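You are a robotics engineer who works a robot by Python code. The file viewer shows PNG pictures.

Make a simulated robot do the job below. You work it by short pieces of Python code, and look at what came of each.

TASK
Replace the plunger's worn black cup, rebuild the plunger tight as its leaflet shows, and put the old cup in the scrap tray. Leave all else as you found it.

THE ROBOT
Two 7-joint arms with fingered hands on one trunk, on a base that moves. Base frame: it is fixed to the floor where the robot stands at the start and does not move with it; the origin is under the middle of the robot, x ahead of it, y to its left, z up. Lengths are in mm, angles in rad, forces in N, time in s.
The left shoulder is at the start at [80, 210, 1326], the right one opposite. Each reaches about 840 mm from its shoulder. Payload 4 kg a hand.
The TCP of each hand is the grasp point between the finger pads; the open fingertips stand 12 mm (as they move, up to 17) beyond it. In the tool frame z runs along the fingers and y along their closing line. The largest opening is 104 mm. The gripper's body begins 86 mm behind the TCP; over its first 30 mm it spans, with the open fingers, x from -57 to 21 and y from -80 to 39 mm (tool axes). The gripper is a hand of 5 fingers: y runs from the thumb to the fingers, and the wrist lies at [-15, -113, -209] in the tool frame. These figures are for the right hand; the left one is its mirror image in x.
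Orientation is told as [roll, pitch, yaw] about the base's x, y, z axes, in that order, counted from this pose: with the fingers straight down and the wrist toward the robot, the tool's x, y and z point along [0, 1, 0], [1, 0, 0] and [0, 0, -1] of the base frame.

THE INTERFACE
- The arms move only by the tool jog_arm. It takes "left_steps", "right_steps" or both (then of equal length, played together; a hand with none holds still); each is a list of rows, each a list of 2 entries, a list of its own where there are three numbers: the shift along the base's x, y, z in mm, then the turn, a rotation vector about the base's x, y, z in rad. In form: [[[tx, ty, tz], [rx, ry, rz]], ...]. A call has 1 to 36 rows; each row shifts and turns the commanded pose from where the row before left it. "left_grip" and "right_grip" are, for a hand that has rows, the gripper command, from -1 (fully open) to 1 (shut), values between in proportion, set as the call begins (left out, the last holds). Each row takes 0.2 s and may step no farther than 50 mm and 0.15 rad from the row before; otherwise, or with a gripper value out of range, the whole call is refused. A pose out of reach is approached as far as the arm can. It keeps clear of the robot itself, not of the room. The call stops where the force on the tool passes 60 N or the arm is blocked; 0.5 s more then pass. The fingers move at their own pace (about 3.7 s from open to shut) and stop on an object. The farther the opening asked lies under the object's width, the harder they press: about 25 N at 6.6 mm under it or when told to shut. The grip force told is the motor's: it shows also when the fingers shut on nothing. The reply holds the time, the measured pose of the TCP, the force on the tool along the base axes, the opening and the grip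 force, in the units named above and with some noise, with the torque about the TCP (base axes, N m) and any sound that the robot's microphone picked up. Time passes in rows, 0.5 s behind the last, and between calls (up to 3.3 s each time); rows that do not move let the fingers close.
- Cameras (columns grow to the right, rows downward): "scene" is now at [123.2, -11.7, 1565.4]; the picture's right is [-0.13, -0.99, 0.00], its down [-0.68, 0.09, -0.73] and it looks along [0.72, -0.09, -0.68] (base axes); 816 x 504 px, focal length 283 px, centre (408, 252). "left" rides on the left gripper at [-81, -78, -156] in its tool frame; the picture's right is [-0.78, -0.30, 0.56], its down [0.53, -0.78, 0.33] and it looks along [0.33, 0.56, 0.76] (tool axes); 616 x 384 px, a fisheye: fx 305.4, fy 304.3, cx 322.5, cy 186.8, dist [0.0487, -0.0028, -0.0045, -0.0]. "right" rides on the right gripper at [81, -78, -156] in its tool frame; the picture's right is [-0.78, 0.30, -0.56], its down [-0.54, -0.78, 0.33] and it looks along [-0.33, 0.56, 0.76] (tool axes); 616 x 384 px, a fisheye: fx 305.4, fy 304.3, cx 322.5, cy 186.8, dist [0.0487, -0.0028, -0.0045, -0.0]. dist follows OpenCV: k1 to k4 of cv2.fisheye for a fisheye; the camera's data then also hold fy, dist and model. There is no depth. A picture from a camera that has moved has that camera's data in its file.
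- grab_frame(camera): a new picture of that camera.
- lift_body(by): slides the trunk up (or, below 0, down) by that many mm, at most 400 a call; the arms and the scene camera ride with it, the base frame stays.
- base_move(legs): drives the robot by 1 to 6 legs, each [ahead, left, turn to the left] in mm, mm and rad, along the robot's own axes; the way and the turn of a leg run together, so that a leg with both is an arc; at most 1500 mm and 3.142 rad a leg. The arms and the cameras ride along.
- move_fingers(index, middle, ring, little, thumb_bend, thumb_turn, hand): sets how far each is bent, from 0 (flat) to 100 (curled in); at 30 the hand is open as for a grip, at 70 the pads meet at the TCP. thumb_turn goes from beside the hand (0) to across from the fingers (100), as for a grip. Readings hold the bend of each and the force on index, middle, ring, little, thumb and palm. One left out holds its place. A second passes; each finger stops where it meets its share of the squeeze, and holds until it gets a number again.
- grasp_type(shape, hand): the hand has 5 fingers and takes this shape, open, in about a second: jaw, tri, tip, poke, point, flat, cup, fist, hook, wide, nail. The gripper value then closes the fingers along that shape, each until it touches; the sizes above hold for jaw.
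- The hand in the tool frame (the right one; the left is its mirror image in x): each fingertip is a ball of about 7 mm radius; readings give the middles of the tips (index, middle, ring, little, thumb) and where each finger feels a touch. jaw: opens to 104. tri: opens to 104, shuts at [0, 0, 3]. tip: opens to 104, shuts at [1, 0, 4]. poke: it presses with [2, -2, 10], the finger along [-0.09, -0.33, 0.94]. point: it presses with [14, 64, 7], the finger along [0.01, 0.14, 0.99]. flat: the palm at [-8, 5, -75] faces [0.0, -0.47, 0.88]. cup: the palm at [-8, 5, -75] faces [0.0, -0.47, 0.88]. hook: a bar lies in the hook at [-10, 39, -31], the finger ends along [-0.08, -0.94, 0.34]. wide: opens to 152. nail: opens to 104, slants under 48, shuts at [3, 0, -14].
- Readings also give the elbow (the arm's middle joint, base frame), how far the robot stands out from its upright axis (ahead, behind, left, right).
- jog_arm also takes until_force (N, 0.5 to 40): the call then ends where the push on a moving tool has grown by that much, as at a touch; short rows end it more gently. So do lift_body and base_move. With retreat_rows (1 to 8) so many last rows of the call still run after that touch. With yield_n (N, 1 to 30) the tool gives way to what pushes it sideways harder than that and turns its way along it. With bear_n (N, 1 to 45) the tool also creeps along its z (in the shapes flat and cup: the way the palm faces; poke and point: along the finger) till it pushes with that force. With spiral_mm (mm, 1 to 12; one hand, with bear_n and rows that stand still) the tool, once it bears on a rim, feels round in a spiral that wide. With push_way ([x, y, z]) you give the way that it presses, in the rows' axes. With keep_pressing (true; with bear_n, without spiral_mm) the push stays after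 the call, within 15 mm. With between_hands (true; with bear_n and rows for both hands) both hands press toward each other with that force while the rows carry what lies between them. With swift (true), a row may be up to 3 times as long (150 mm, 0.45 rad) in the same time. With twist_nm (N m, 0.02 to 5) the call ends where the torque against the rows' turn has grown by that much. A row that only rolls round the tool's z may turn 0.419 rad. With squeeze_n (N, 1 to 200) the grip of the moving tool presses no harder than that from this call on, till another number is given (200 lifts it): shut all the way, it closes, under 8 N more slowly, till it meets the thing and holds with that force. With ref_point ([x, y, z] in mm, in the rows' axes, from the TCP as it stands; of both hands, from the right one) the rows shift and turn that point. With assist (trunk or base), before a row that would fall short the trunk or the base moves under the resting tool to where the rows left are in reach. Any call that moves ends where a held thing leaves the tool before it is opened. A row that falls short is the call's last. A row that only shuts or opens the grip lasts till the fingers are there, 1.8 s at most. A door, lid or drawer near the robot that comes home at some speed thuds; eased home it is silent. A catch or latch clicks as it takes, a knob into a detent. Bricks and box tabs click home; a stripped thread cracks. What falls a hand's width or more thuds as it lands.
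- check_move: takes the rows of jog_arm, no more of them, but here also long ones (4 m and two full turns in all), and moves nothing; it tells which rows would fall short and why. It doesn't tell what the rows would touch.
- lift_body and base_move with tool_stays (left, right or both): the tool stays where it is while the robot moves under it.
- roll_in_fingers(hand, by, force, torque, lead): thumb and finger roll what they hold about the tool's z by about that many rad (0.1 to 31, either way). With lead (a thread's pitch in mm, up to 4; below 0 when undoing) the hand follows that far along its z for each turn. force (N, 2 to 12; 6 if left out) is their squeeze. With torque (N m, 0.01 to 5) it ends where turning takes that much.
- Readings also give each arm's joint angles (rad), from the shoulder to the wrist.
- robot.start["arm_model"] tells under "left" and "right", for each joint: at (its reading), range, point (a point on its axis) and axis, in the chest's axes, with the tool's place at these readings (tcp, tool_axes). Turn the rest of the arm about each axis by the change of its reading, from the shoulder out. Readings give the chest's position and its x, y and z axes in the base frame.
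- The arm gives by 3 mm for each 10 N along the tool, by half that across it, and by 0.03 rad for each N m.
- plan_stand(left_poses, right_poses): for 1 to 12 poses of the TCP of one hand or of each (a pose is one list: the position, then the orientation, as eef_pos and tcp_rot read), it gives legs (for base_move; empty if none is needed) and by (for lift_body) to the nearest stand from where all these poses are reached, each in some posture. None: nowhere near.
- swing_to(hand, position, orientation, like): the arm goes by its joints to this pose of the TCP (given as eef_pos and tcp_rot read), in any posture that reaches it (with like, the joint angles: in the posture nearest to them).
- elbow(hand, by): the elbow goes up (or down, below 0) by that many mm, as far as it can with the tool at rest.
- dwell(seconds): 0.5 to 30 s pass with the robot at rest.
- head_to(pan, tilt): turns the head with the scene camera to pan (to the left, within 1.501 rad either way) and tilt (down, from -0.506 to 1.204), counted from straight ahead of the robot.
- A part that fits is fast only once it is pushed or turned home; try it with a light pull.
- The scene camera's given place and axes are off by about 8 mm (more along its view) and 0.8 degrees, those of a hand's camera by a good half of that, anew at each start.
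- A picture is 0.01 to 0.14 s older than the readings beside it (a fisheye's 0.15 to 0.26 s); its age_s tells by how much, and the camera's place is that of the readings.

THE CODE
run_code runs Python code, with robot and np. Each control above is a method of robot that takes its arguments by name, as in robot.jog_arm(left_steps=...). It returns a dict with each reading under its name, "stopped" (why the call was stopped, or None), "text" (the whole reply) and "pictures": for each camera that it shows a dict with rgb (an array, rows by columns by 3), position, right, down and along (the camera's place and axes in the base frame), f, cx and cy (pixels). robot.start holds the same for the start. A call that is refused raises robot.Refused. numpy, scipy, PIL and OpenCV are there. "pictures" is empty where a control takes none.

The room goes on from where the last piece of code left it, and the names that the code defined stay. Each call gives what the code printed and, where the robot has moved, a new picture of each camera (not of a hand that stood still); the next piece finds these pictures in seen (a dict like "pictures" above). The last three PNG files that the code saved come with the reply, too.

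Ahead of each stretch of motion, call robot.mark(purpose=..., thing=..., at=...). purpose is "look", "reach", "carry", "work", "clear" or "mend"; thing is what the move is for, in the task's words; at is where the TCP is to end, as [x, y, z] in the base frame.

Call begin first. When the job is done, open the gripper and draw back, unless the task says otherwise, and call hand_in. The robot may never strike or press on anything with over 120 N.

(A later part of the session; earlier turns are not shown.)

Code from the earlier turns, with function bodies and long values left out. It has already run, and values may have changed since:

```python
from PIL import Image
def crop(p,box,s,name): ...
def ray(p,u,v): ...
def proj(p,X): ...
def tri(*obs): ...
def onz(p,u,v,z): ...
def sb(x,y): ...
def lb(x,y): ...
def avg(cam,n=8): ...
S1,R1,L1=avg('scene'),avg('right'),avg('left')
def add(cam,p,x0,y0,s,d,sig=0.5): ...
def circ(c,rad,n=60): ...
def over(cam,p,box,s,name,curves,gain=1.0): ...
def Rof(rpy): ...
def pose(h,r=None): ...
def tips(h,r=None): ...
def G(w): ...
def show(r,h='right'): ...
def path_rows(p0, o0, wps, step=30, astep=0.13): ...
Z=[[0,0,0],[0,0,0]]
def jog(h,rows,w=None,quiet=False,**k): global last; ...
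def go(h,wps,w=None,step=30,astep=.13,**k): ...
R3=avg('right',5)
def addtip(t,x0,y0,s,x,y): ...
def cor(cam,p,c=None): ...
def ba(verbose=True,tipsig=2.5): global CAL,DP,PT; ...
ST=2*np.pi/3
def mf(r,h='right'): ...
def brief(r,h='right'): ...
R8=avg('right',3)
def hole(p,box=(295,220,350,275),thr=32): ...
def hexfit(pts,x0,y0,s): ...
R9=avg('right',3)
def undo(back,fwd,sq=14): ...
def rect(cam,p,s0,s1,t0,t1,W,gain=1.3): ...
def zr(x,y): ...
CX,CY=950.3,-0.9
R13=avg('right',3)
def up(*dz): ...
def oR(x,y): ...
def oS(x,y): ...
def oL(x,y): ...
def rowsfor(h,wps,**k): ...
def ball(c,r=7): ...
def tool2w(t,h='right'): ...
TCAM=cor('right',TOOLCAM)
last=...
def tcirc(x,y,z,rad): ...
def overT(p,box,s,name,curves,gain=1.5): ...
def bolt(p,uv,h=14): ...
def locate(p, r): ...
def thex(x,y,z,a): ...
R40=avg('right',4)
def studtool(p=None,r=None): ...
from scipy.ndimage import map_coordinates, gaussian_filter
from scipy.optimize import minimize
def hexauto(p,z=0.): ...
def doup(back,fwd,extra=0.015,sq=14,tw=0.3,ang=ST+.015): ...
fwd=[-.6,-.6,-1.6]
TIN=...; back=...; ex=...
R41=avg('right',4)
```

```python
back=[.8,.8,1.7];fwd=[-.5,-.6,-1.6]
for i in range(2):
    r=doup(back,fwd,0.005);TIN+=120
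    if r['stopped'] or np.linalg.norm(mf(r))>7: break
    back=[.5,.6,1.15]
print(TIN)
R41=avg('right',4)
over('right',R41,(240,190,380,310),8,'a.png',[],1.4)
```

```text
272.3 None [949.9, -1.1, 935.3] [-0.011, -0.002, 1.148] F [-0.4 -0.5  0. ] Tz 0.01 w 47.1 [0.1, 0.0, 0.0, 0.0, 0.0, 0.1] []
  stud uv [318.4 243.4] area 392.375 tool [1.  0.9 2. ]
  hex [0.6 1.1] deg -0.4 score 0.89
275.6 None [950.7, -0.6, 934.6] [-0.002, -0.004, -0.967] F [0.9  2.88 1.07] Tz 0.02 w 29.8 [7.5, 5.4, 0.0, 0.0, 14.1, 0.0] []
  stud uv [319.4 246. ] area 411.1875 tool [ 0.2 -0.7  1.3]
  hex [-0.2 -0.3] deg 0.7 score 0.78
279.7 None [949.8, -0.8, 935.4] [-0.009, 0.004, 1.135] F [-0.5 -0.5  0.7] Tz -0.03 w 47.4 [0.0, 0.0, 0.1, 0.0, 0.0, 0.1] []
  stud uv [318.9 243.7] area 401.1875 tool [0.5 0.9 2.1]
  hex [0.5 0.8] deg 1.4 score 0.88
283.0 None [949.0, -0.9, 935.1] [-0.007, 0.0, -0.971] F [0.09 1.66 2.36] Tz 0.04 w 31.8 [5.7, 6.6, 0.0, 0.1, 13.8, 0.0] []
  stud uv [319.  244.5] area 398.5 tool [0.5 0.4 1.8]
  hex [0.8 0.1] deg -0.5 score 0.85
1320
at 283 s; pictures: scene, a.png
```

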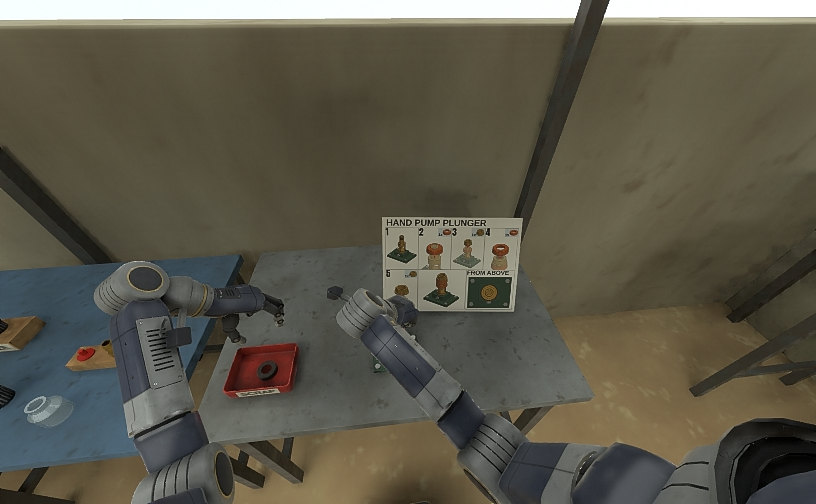

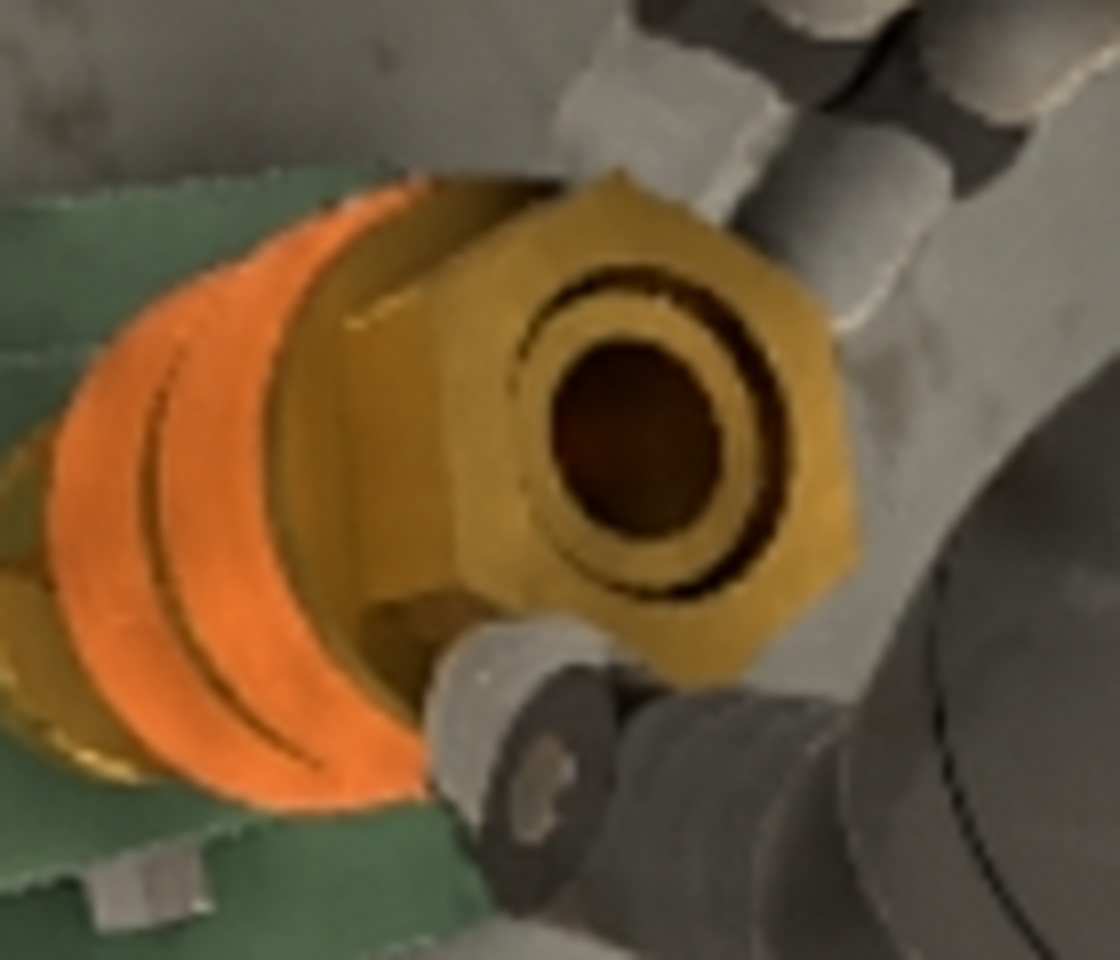

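```python
r=jog('right',[Z],w=47,quiet=True)
r=jog('right',[[[.5/6,.8/6,1.5/6],[0,0,(ST+.005)/6]]]*6,quiet=True);brief(r);p=avg('right',2);studtool(p);hx=hexauto(p,-1)
r=jog('right',[Z],w=0,quiet=True,squeeze_n=200);brief(r)
r=jog('right',[[[-.02,-.02,-.05],[0,0,-.15]]]*14+[Z,Z],twist_nm=0.3,quiet=True);show(r)
R42=avg('right',4);hexauto(R42,-.5)
over('right',R42,(240,190,380,310),8,'a.png',[],1.4)
```

```text
286.2 None [949.4, -0.5, 934.6] [-0.005, -0.004, 1.129] F [-0.8 -0.2 -0.1] Tz 0.03 w 46.5 [0.0, 0.1, 0.0, 0.0, 0.0, 0.0] []
  stud uv [319.  243.1] area 393.375 tool [1.1 0.9 1.3]
  hex [0.9 1.1] deg 3.1 score 0.85
287.7 None [949.2, -0.3, 934.5] [-0.004, -0.005, 1.127] F [ 0.19  0.2  -0.17] Tz 0.01 w 28.8 [10.9, 12.8, 0.0, 0.1, 23.9, 0.0] []
t 291.1 stop None pos [950.6, -0.3, 933.4] rot [-0.006, -0.003, -0.967] F [2.2, 2.4, 3.3] T [0.06, 0.02, 0.06] w 28.9 gf 24.5 [11.1, 12.3, 0.1, 0.0, 24.5, 0.0]
    left_mean force [0.06, 0.14, 0.26]
    right_mean force [1.21, 2.11, 3.08]
    right_touch [[7.1, 17.6, 3.5], [-9.9, 17.4, 4.3], None, None, [-0.2, -18.6, 3.2]]
    right joints allow a turn about the tool's z of [1.571, -3.491]
  hex [-1.   0.9] deg 1.4 score 0.79
at 291 s; pictures: scene, a.png
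```

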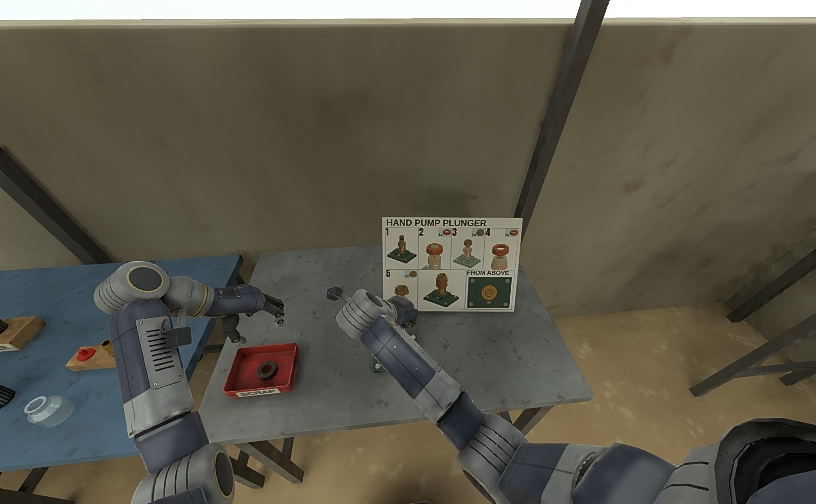

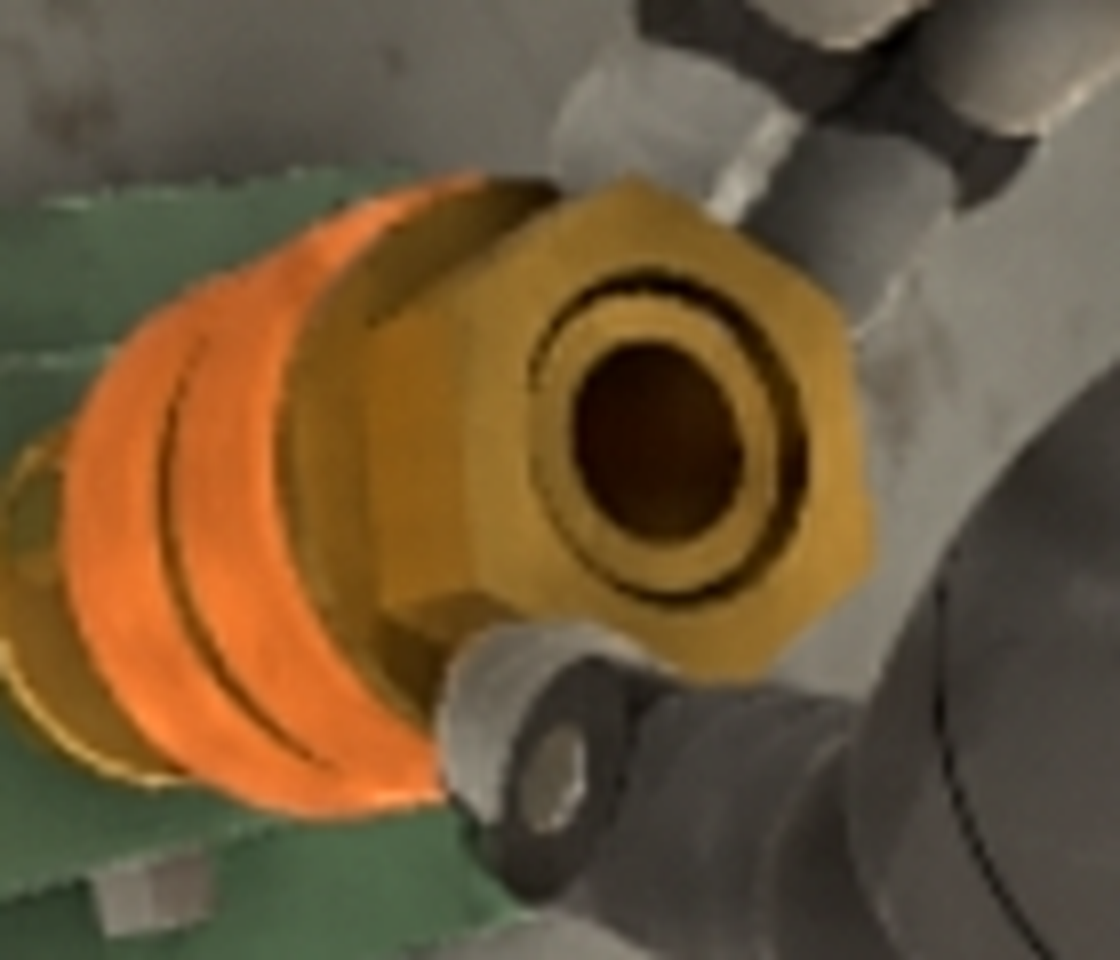

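```python
r=jog('right',[Z],w=47,quiet=True)
r=jog('right',[[[.3/6,.4/6,.6/6],[0,0,(ST-.015)/6]]]*6,quiet=True);brief(r);p=avg('right',2);studtool(p);hx=hexauto(p,-1)
r=jog('right',[Z],w=0,quiet=True);brief(r)
r=jog('right',[[[-.01,-.01,-.03],[0,0,-.1]]]*21+[Z,Z],twist_nm=0.3,quiet=True);show(r)
R42=avg('right',4);hexauto(R42,-.5)
over('right',R42,(240,190,380,310),8,'a.png',[],1.4)
```

```text
294.7 None [950.4, -1.7, 934.3] [-0.008, -0.002, 1.116] F [ 2.1 -0.9  0.6] Tz 0.0 w 47.5 [0.1, 0.0, 0.0, 0.1, 0.1, 0.0] []
  stud uv [317.3 241.5] area 306.125 tool [2.7 1.1 1. ]
  hex [1.5 0.3] deg 1.3 score 0.87
296.2 None [950.4, -1.6, 934.3] [-0.005, 0.003, 1.109] F [ 0.19  0.36 -0.12] Tz 0.03 w 30.2 [11.4, 11.9, 0.0, 0.1, 22.4, 0.1] []
t 299.2 stop stopped in row 10 (right hand): the torque grew by the amount asked; the commanded pose is now the measured one pos [950.2, 0.9, 934.8] rot [-0.003, -0.005, 0.222] F [-0.6, 2.7, 0.2] T [-0.02, 0.05, 0.33] w 27.7 gf 24.9 [10.7, 12.8, 0.0, 0.0, 22.8, 0.0]
    right_touch [[8.3, 17.5, 4.8], [-9.5, 19.5, 3.8], None, None, [-2.6, -17.5, 3.7]]
    right joints allow a turn about the tool's z of [2.793, -2.269]
    stopped in row 10 (right hand) the torque grew by the amount asked; the commanded pose is now the measured one
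  hex [-1.9  0.4] deg -3.2 score 0.74
at 299 s; pictures: scene, right, a.png
```

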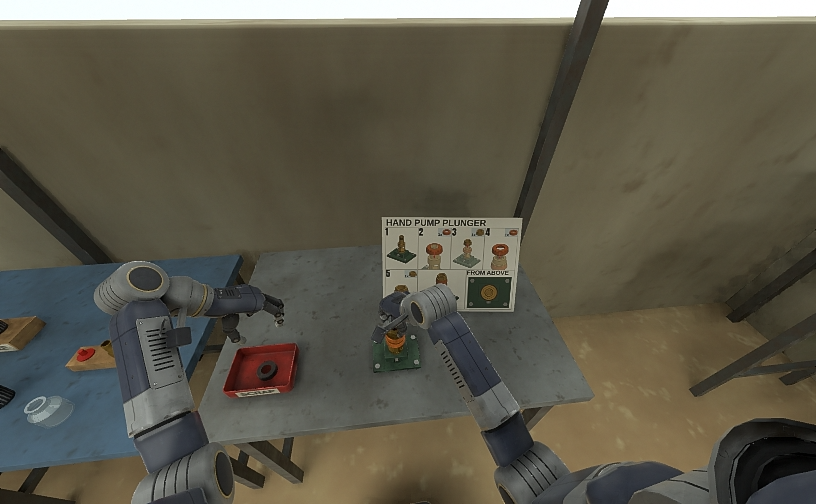

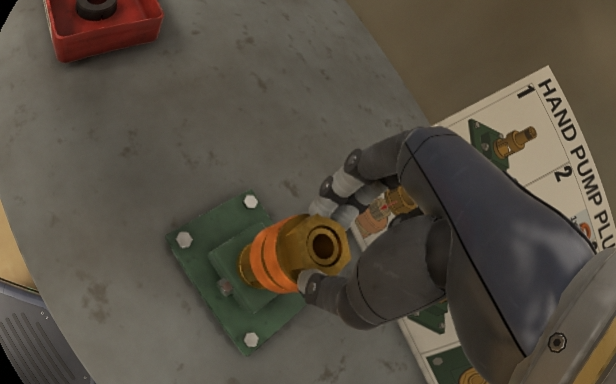

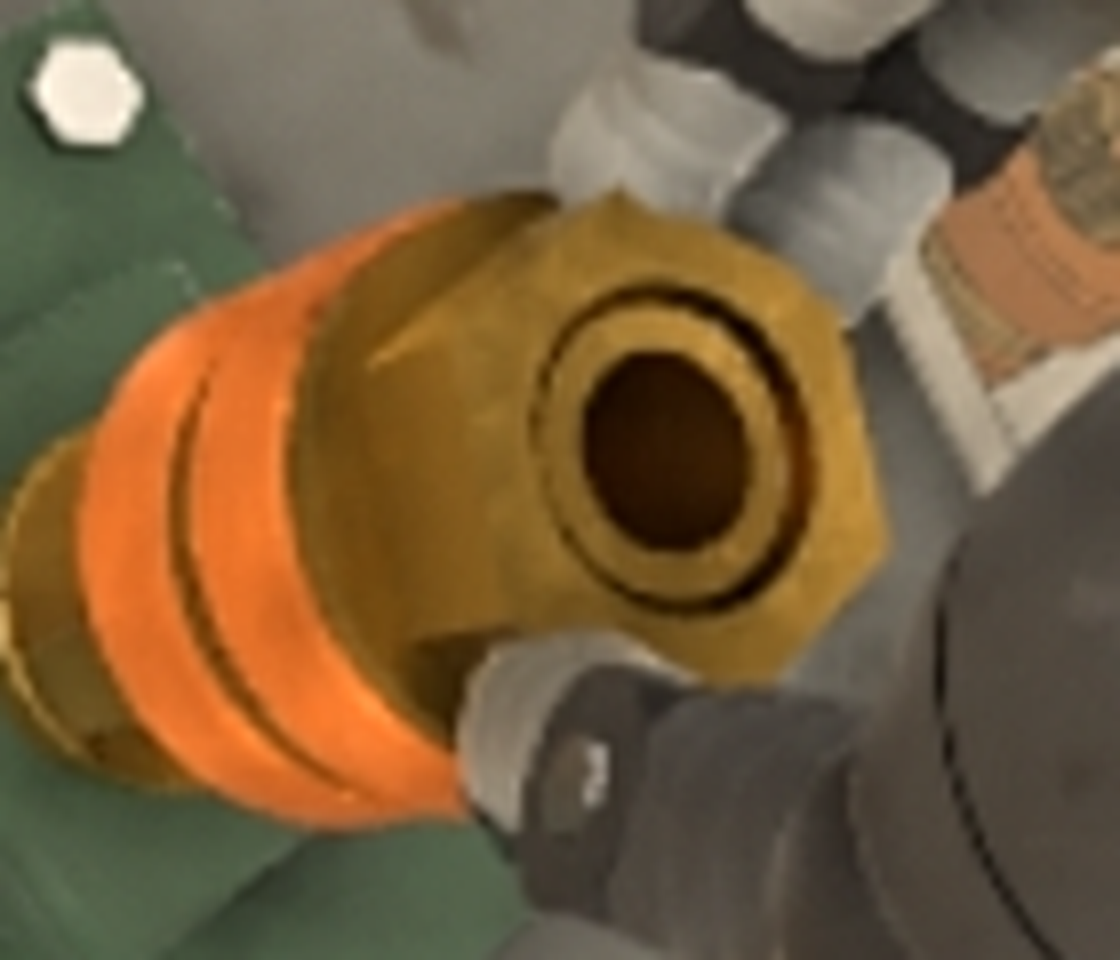

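```python
print(hexfit({1:(618,187),2:(838,303),3:(890,550),5:(503,625)},240,190,8))
r=jog('right',[[[0,0,0],[0,0,-.03]]]*5+[Z,Z],twist_nm=0.35,quiet=True);show(r)
R43=avg('right',4);hexauto(R43,-.5)
over('right',R43,(240,190,380,310),8,'a.png',[],1.4)
```

```text
(array([-1.7, -0.2, -1.2]), np.float64(-4.9), np.float64(0.8))
t 301.1 stop None pos [948.5, 1.9, 934.3] rot [-0.005, -0.004, 0.08] F [1.3, -0.1, 0.4] T [-0.04, -0.03, 0.46] w 27.4 gf 24.8 [10.8, 14.8, 0.0, 0.0, 25.0, 0.0]
    left_mean force [0.14, 0.28, -0.12]
    right_mean force [0.61, -0.09, 1.24]
    right_touch [[6.7, 17.8, 3.8], [-9.3, 19.0, 4.0], None, None, [-2.0, -18.3, 2.7]]
    right joints allow a turn about the tool's z of [2.618, -2.443]
  hex [-2.5  0.6] deg -9.0 score 0.81
at 301 s; pictures: scene, right, a.png
```

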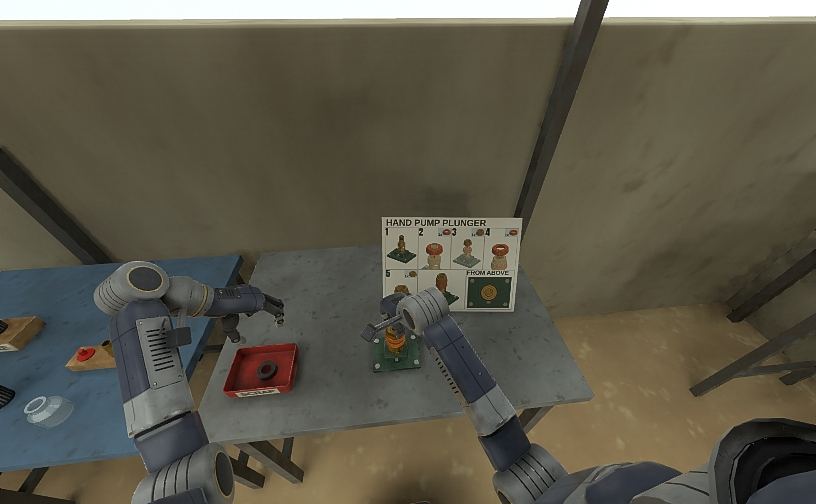

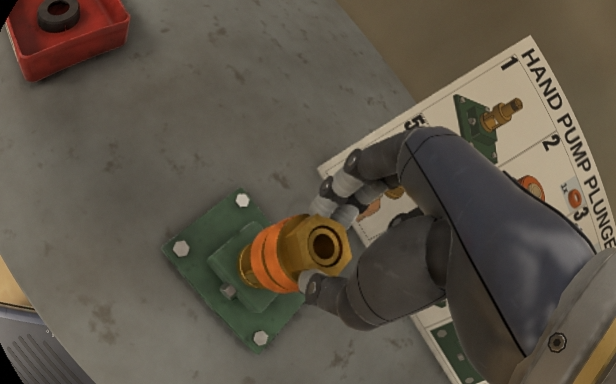

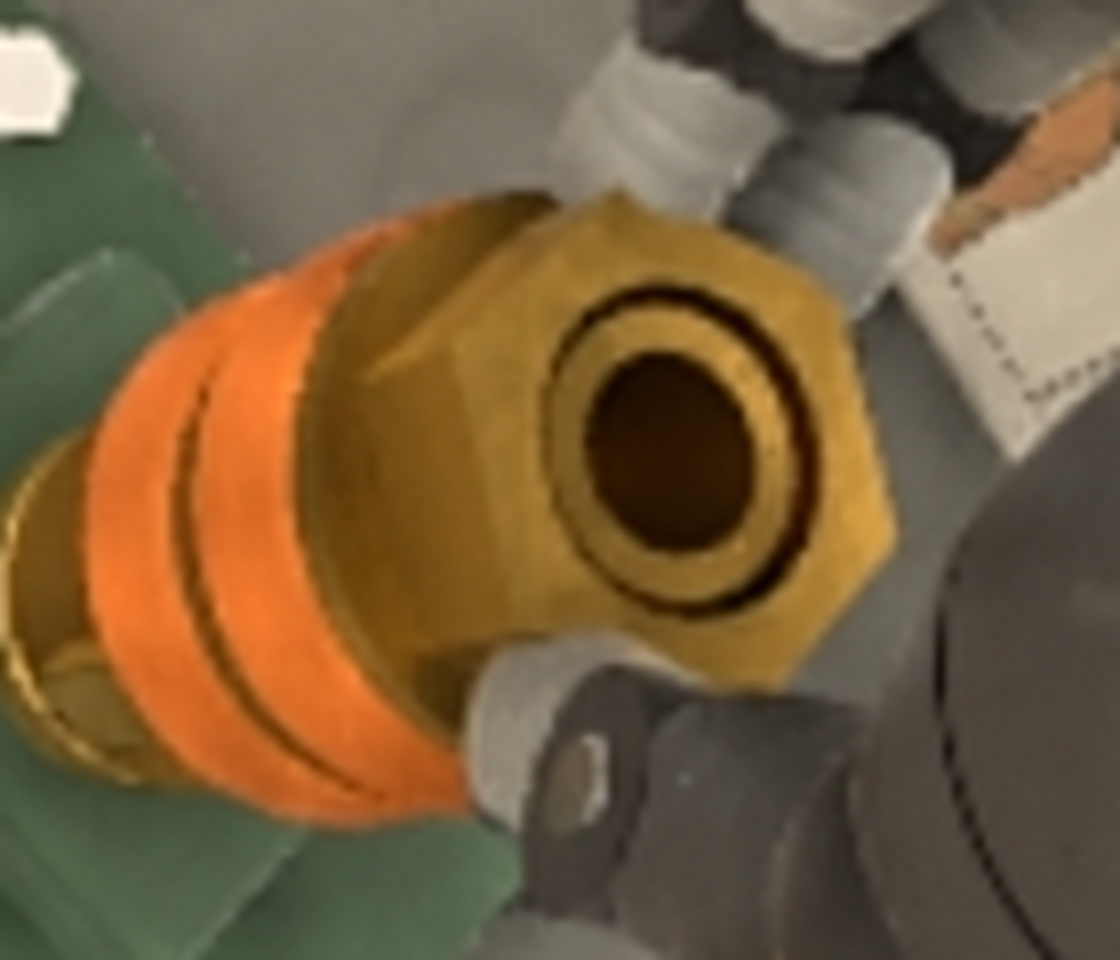

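```python
print(hexfit({0:(452,340),1:(615,187),2:(838,295),3:(900,540),5:(517,630)},240,190,8))
r=jog('right',[[[0,0,0],[0,0,-.03]]]*6+[Z,Z],twist_nm=0.25,quiet=True);show(r)
R44=avg('right',4);hexauto(R44,-.5)
over('right',R44,(240,190,380,310),8,'a.png',[],1.4)
```

```text
(array([-1.9,  0. , -1.7]), np.float64(-6.7), np.float64(1.1))
t 303.2 stop None pos [949.3, -2.4, 934.1] rot [-0.006, -0.001, -0.104] F [-2.7, -5.1, 2.0] T [0.03, -0.04, 0.43] w 27.4 gf 24.8 [13.8, 7.9, 0.0, 0.0, 24.6, 0.0]
    left_mean force [0.43, 0.22, -0.35]
    right_mean force [-2.33, -4.64, 1.34]
    right_touch [[7.0, 17.8, 4.0], [-6.9, 17.3, 4.3], None, None, [0.2, -16.0, 2.5]]
    right joints allow a turn about the tool's z of [2.443, -2.618]
  hex [1.8 1.1] deg -12.7 score 0.76
at 303 s; pictures: scene, right, a.png
```

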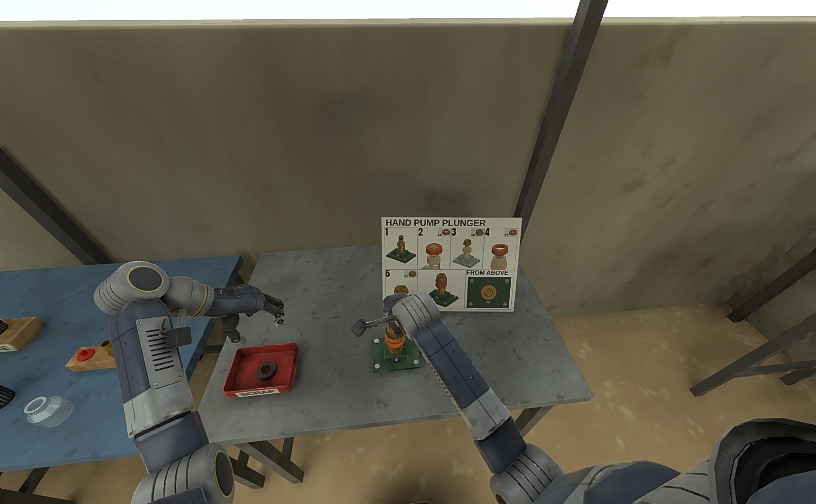

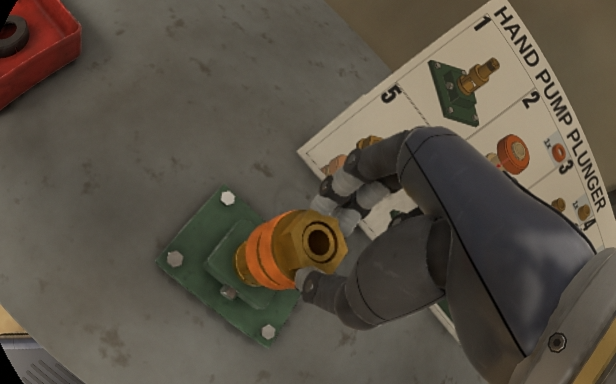

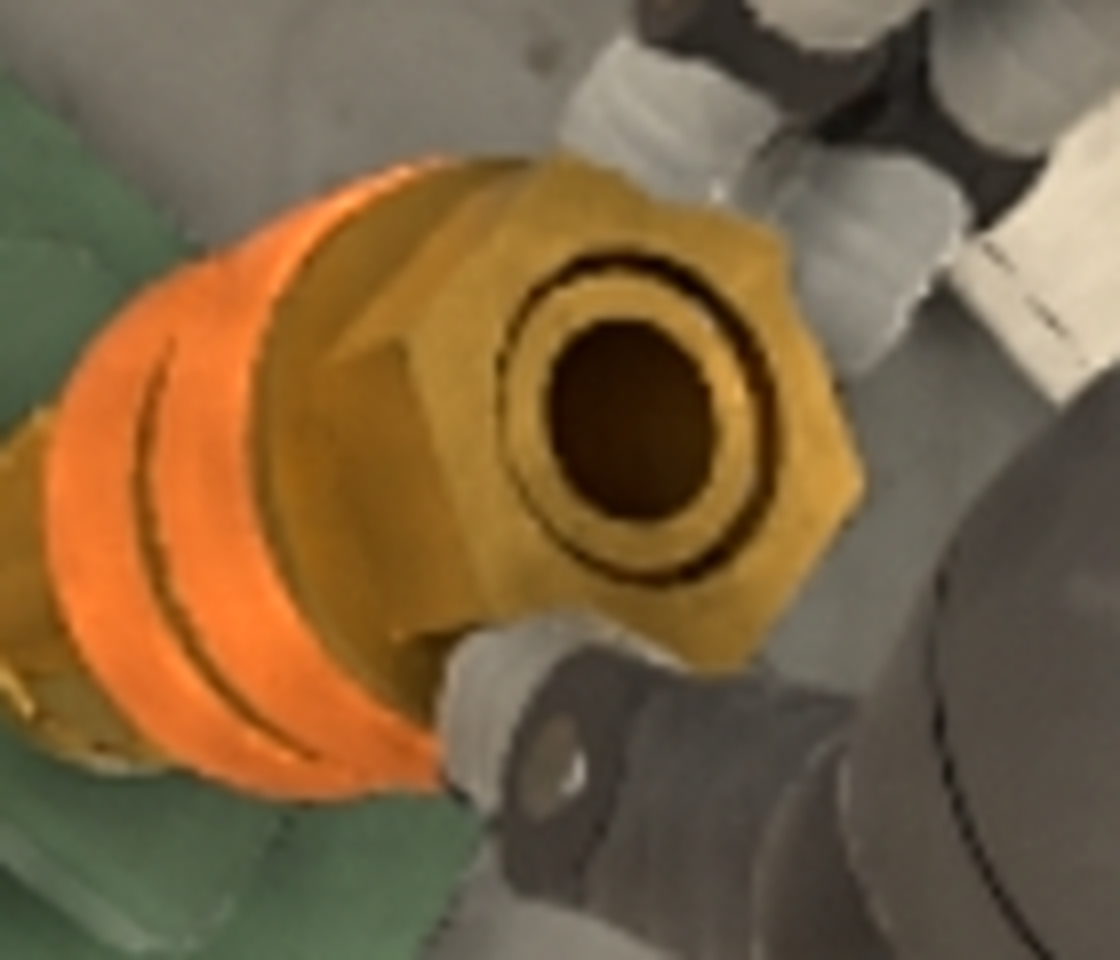

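```python
print(hexfit({0:(407,335),1:(555,157),2:(785,238),3:(866,482),5:(487,618)},240,190,8))
robot.mark(purpose='clear',thing="plunger's nut",at=[840,-130,1020])
r=jog('right',[Z],w=62,quiet=True);brief(r)
R45=avg('right',4)
r=go('right',[([CX,CY-1,980],-0.1),([915,-45,1012],-0.05),([840,-130,1020],0.1)],w=104,quiet=True);brief(r)
R46=avg('right',5);S46=avg('scene',5);L46=avg('left',5)
def two(a,b,boxa,boxb,s,name):
    f=lambda p,bx:np.array(Image.fromarray(np.clip(p['rgb']*1.4,0,255).astype(np.uint8)).crop(bx).resize(((bx[2]-bx[0])*s,(bx[3]-bx[1])*s),Image.LANCZOS))
    Image.fromarray(np.hstack([f(a,boxa),f(b,boxb)])).save(name)
two(R3,R45,(240,200,355,305),(240,200,355,305),6,'a.png')
Image.fromarray(np.vstack([np.array(Image.fromarray(p['rgb']).crop((200,205,560,425)).resize((1080,660),Image.LANCZOS)) for p in(S1,S46)])).save('b.png')
uv=proj(cor('right',R46),[CX,CY,880]).astype(int)
over('right',R46,(max(uv[0]-70,0),max(uv[1]-70,0),uv[0]+70,uv[1]+80),7,'c.png',[],1.4)
```

```text
(array([ 2. ,  0.9, -1.3]), np.float64(-12.7), np.float64(0.8))
305.8 None [949.4, -2.3, 934.6] [-0.008, 0.001, -0.095] F [-0.27 -0.99 -0.25] Tz 0.03 w 60.5 [0.0, 0.0, 0.0, 0.0, 0.0, 0.0] []
308.6 None [840.1, -126.6, 1019.4] [0.003, -0.008, 0.081] F [-1.   0.  -0.4] Tz 0.04 w 98.5 [0.0, 0.1, 0.0, 0.2, 0.0, 0.0] []
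at 309 s; pictures: scene, right, a.png, b.png, c.png
```

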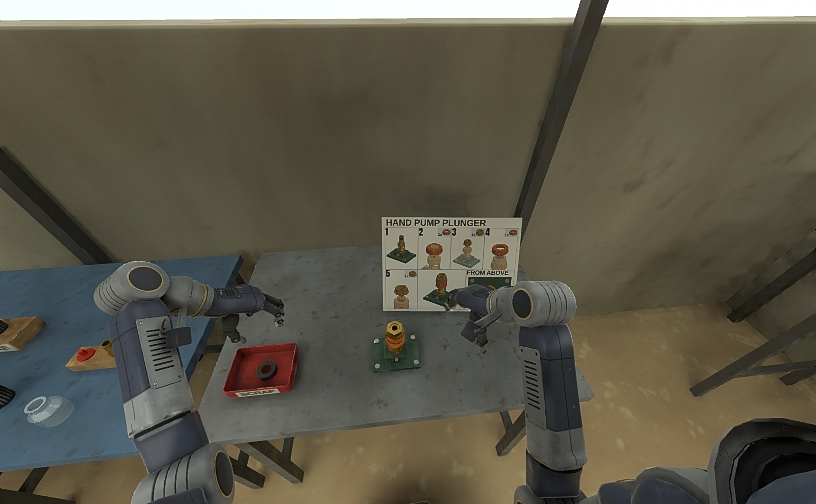

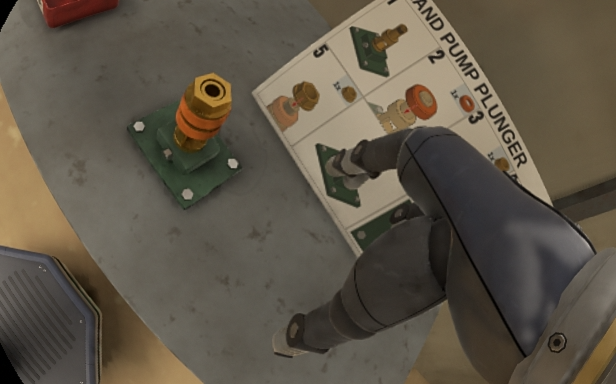

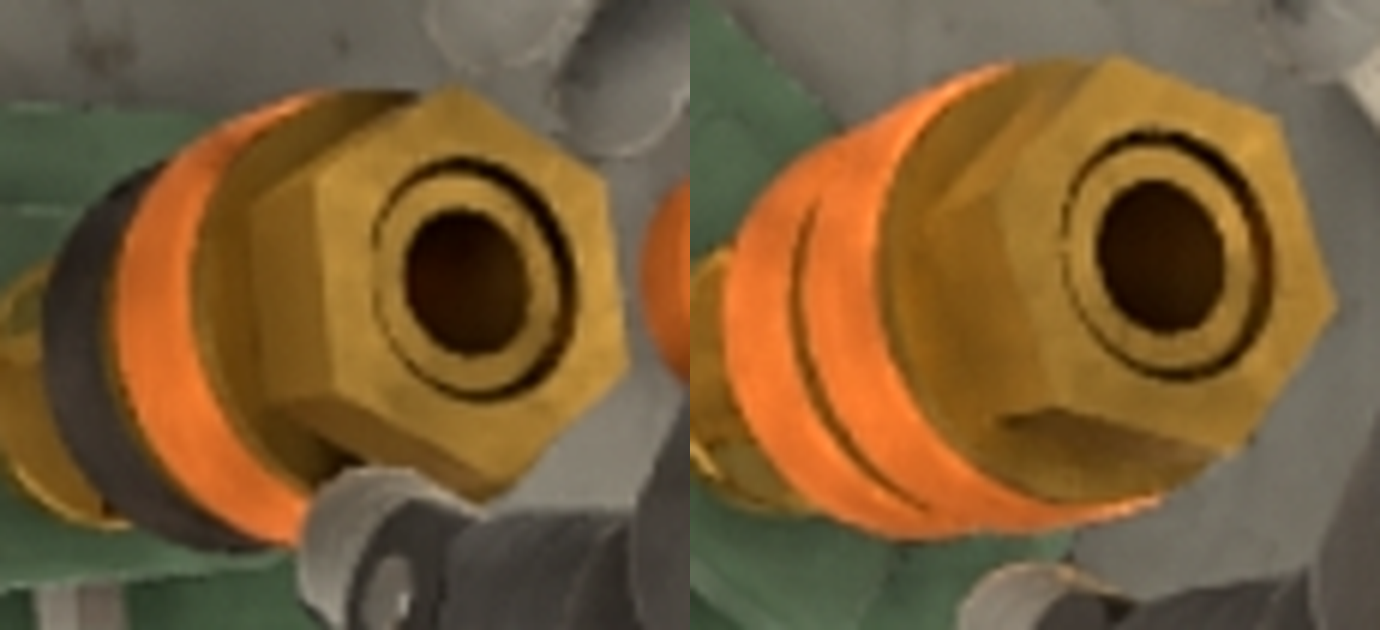

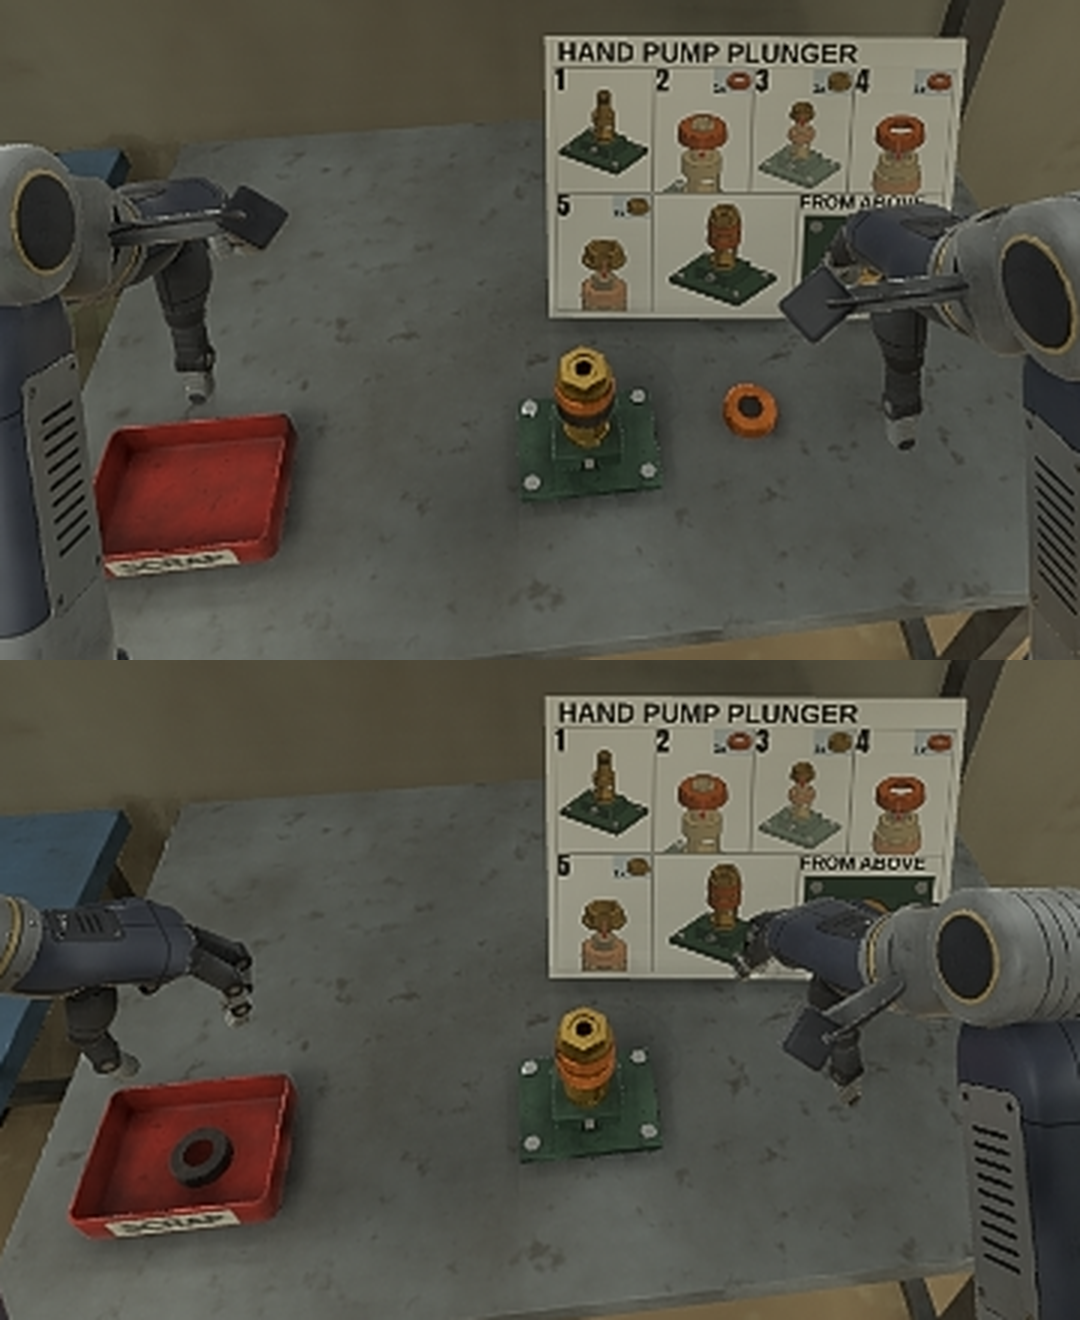

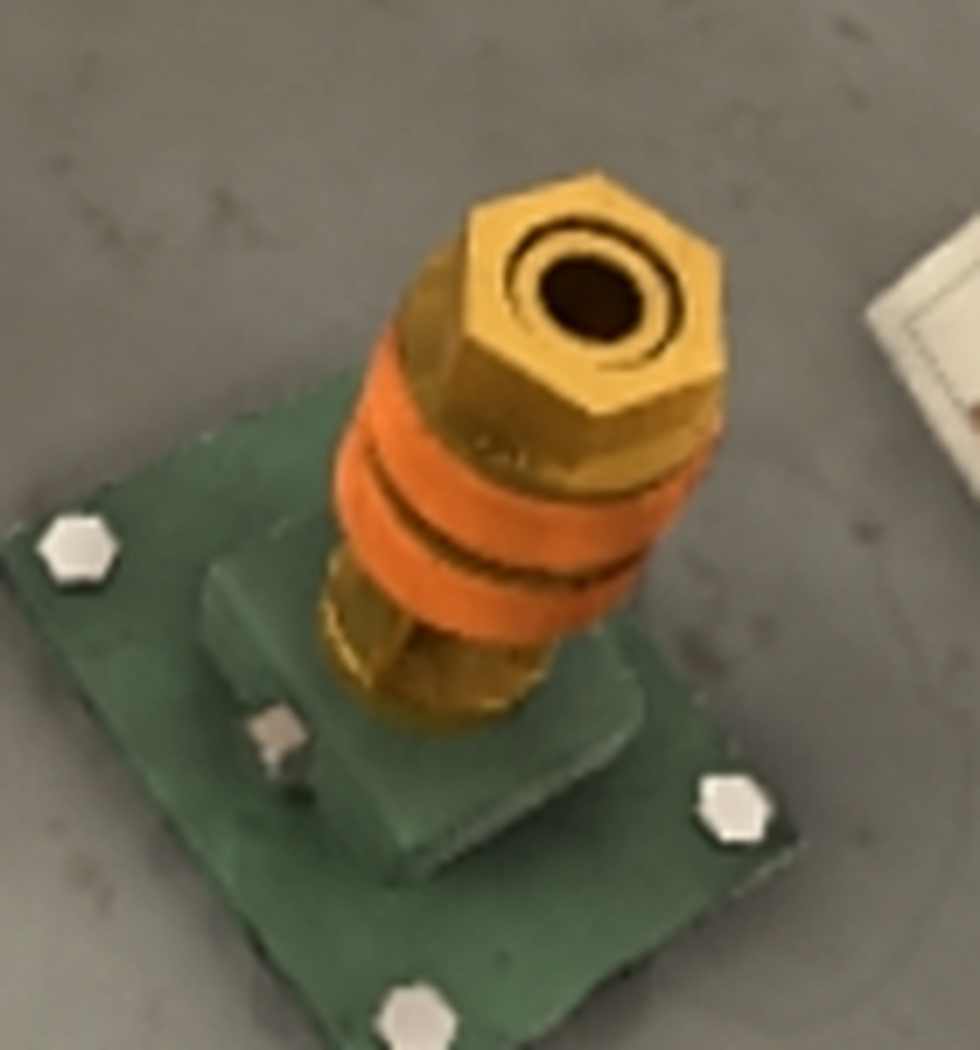

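Request:
hand_in()

```text
Handed in.
```

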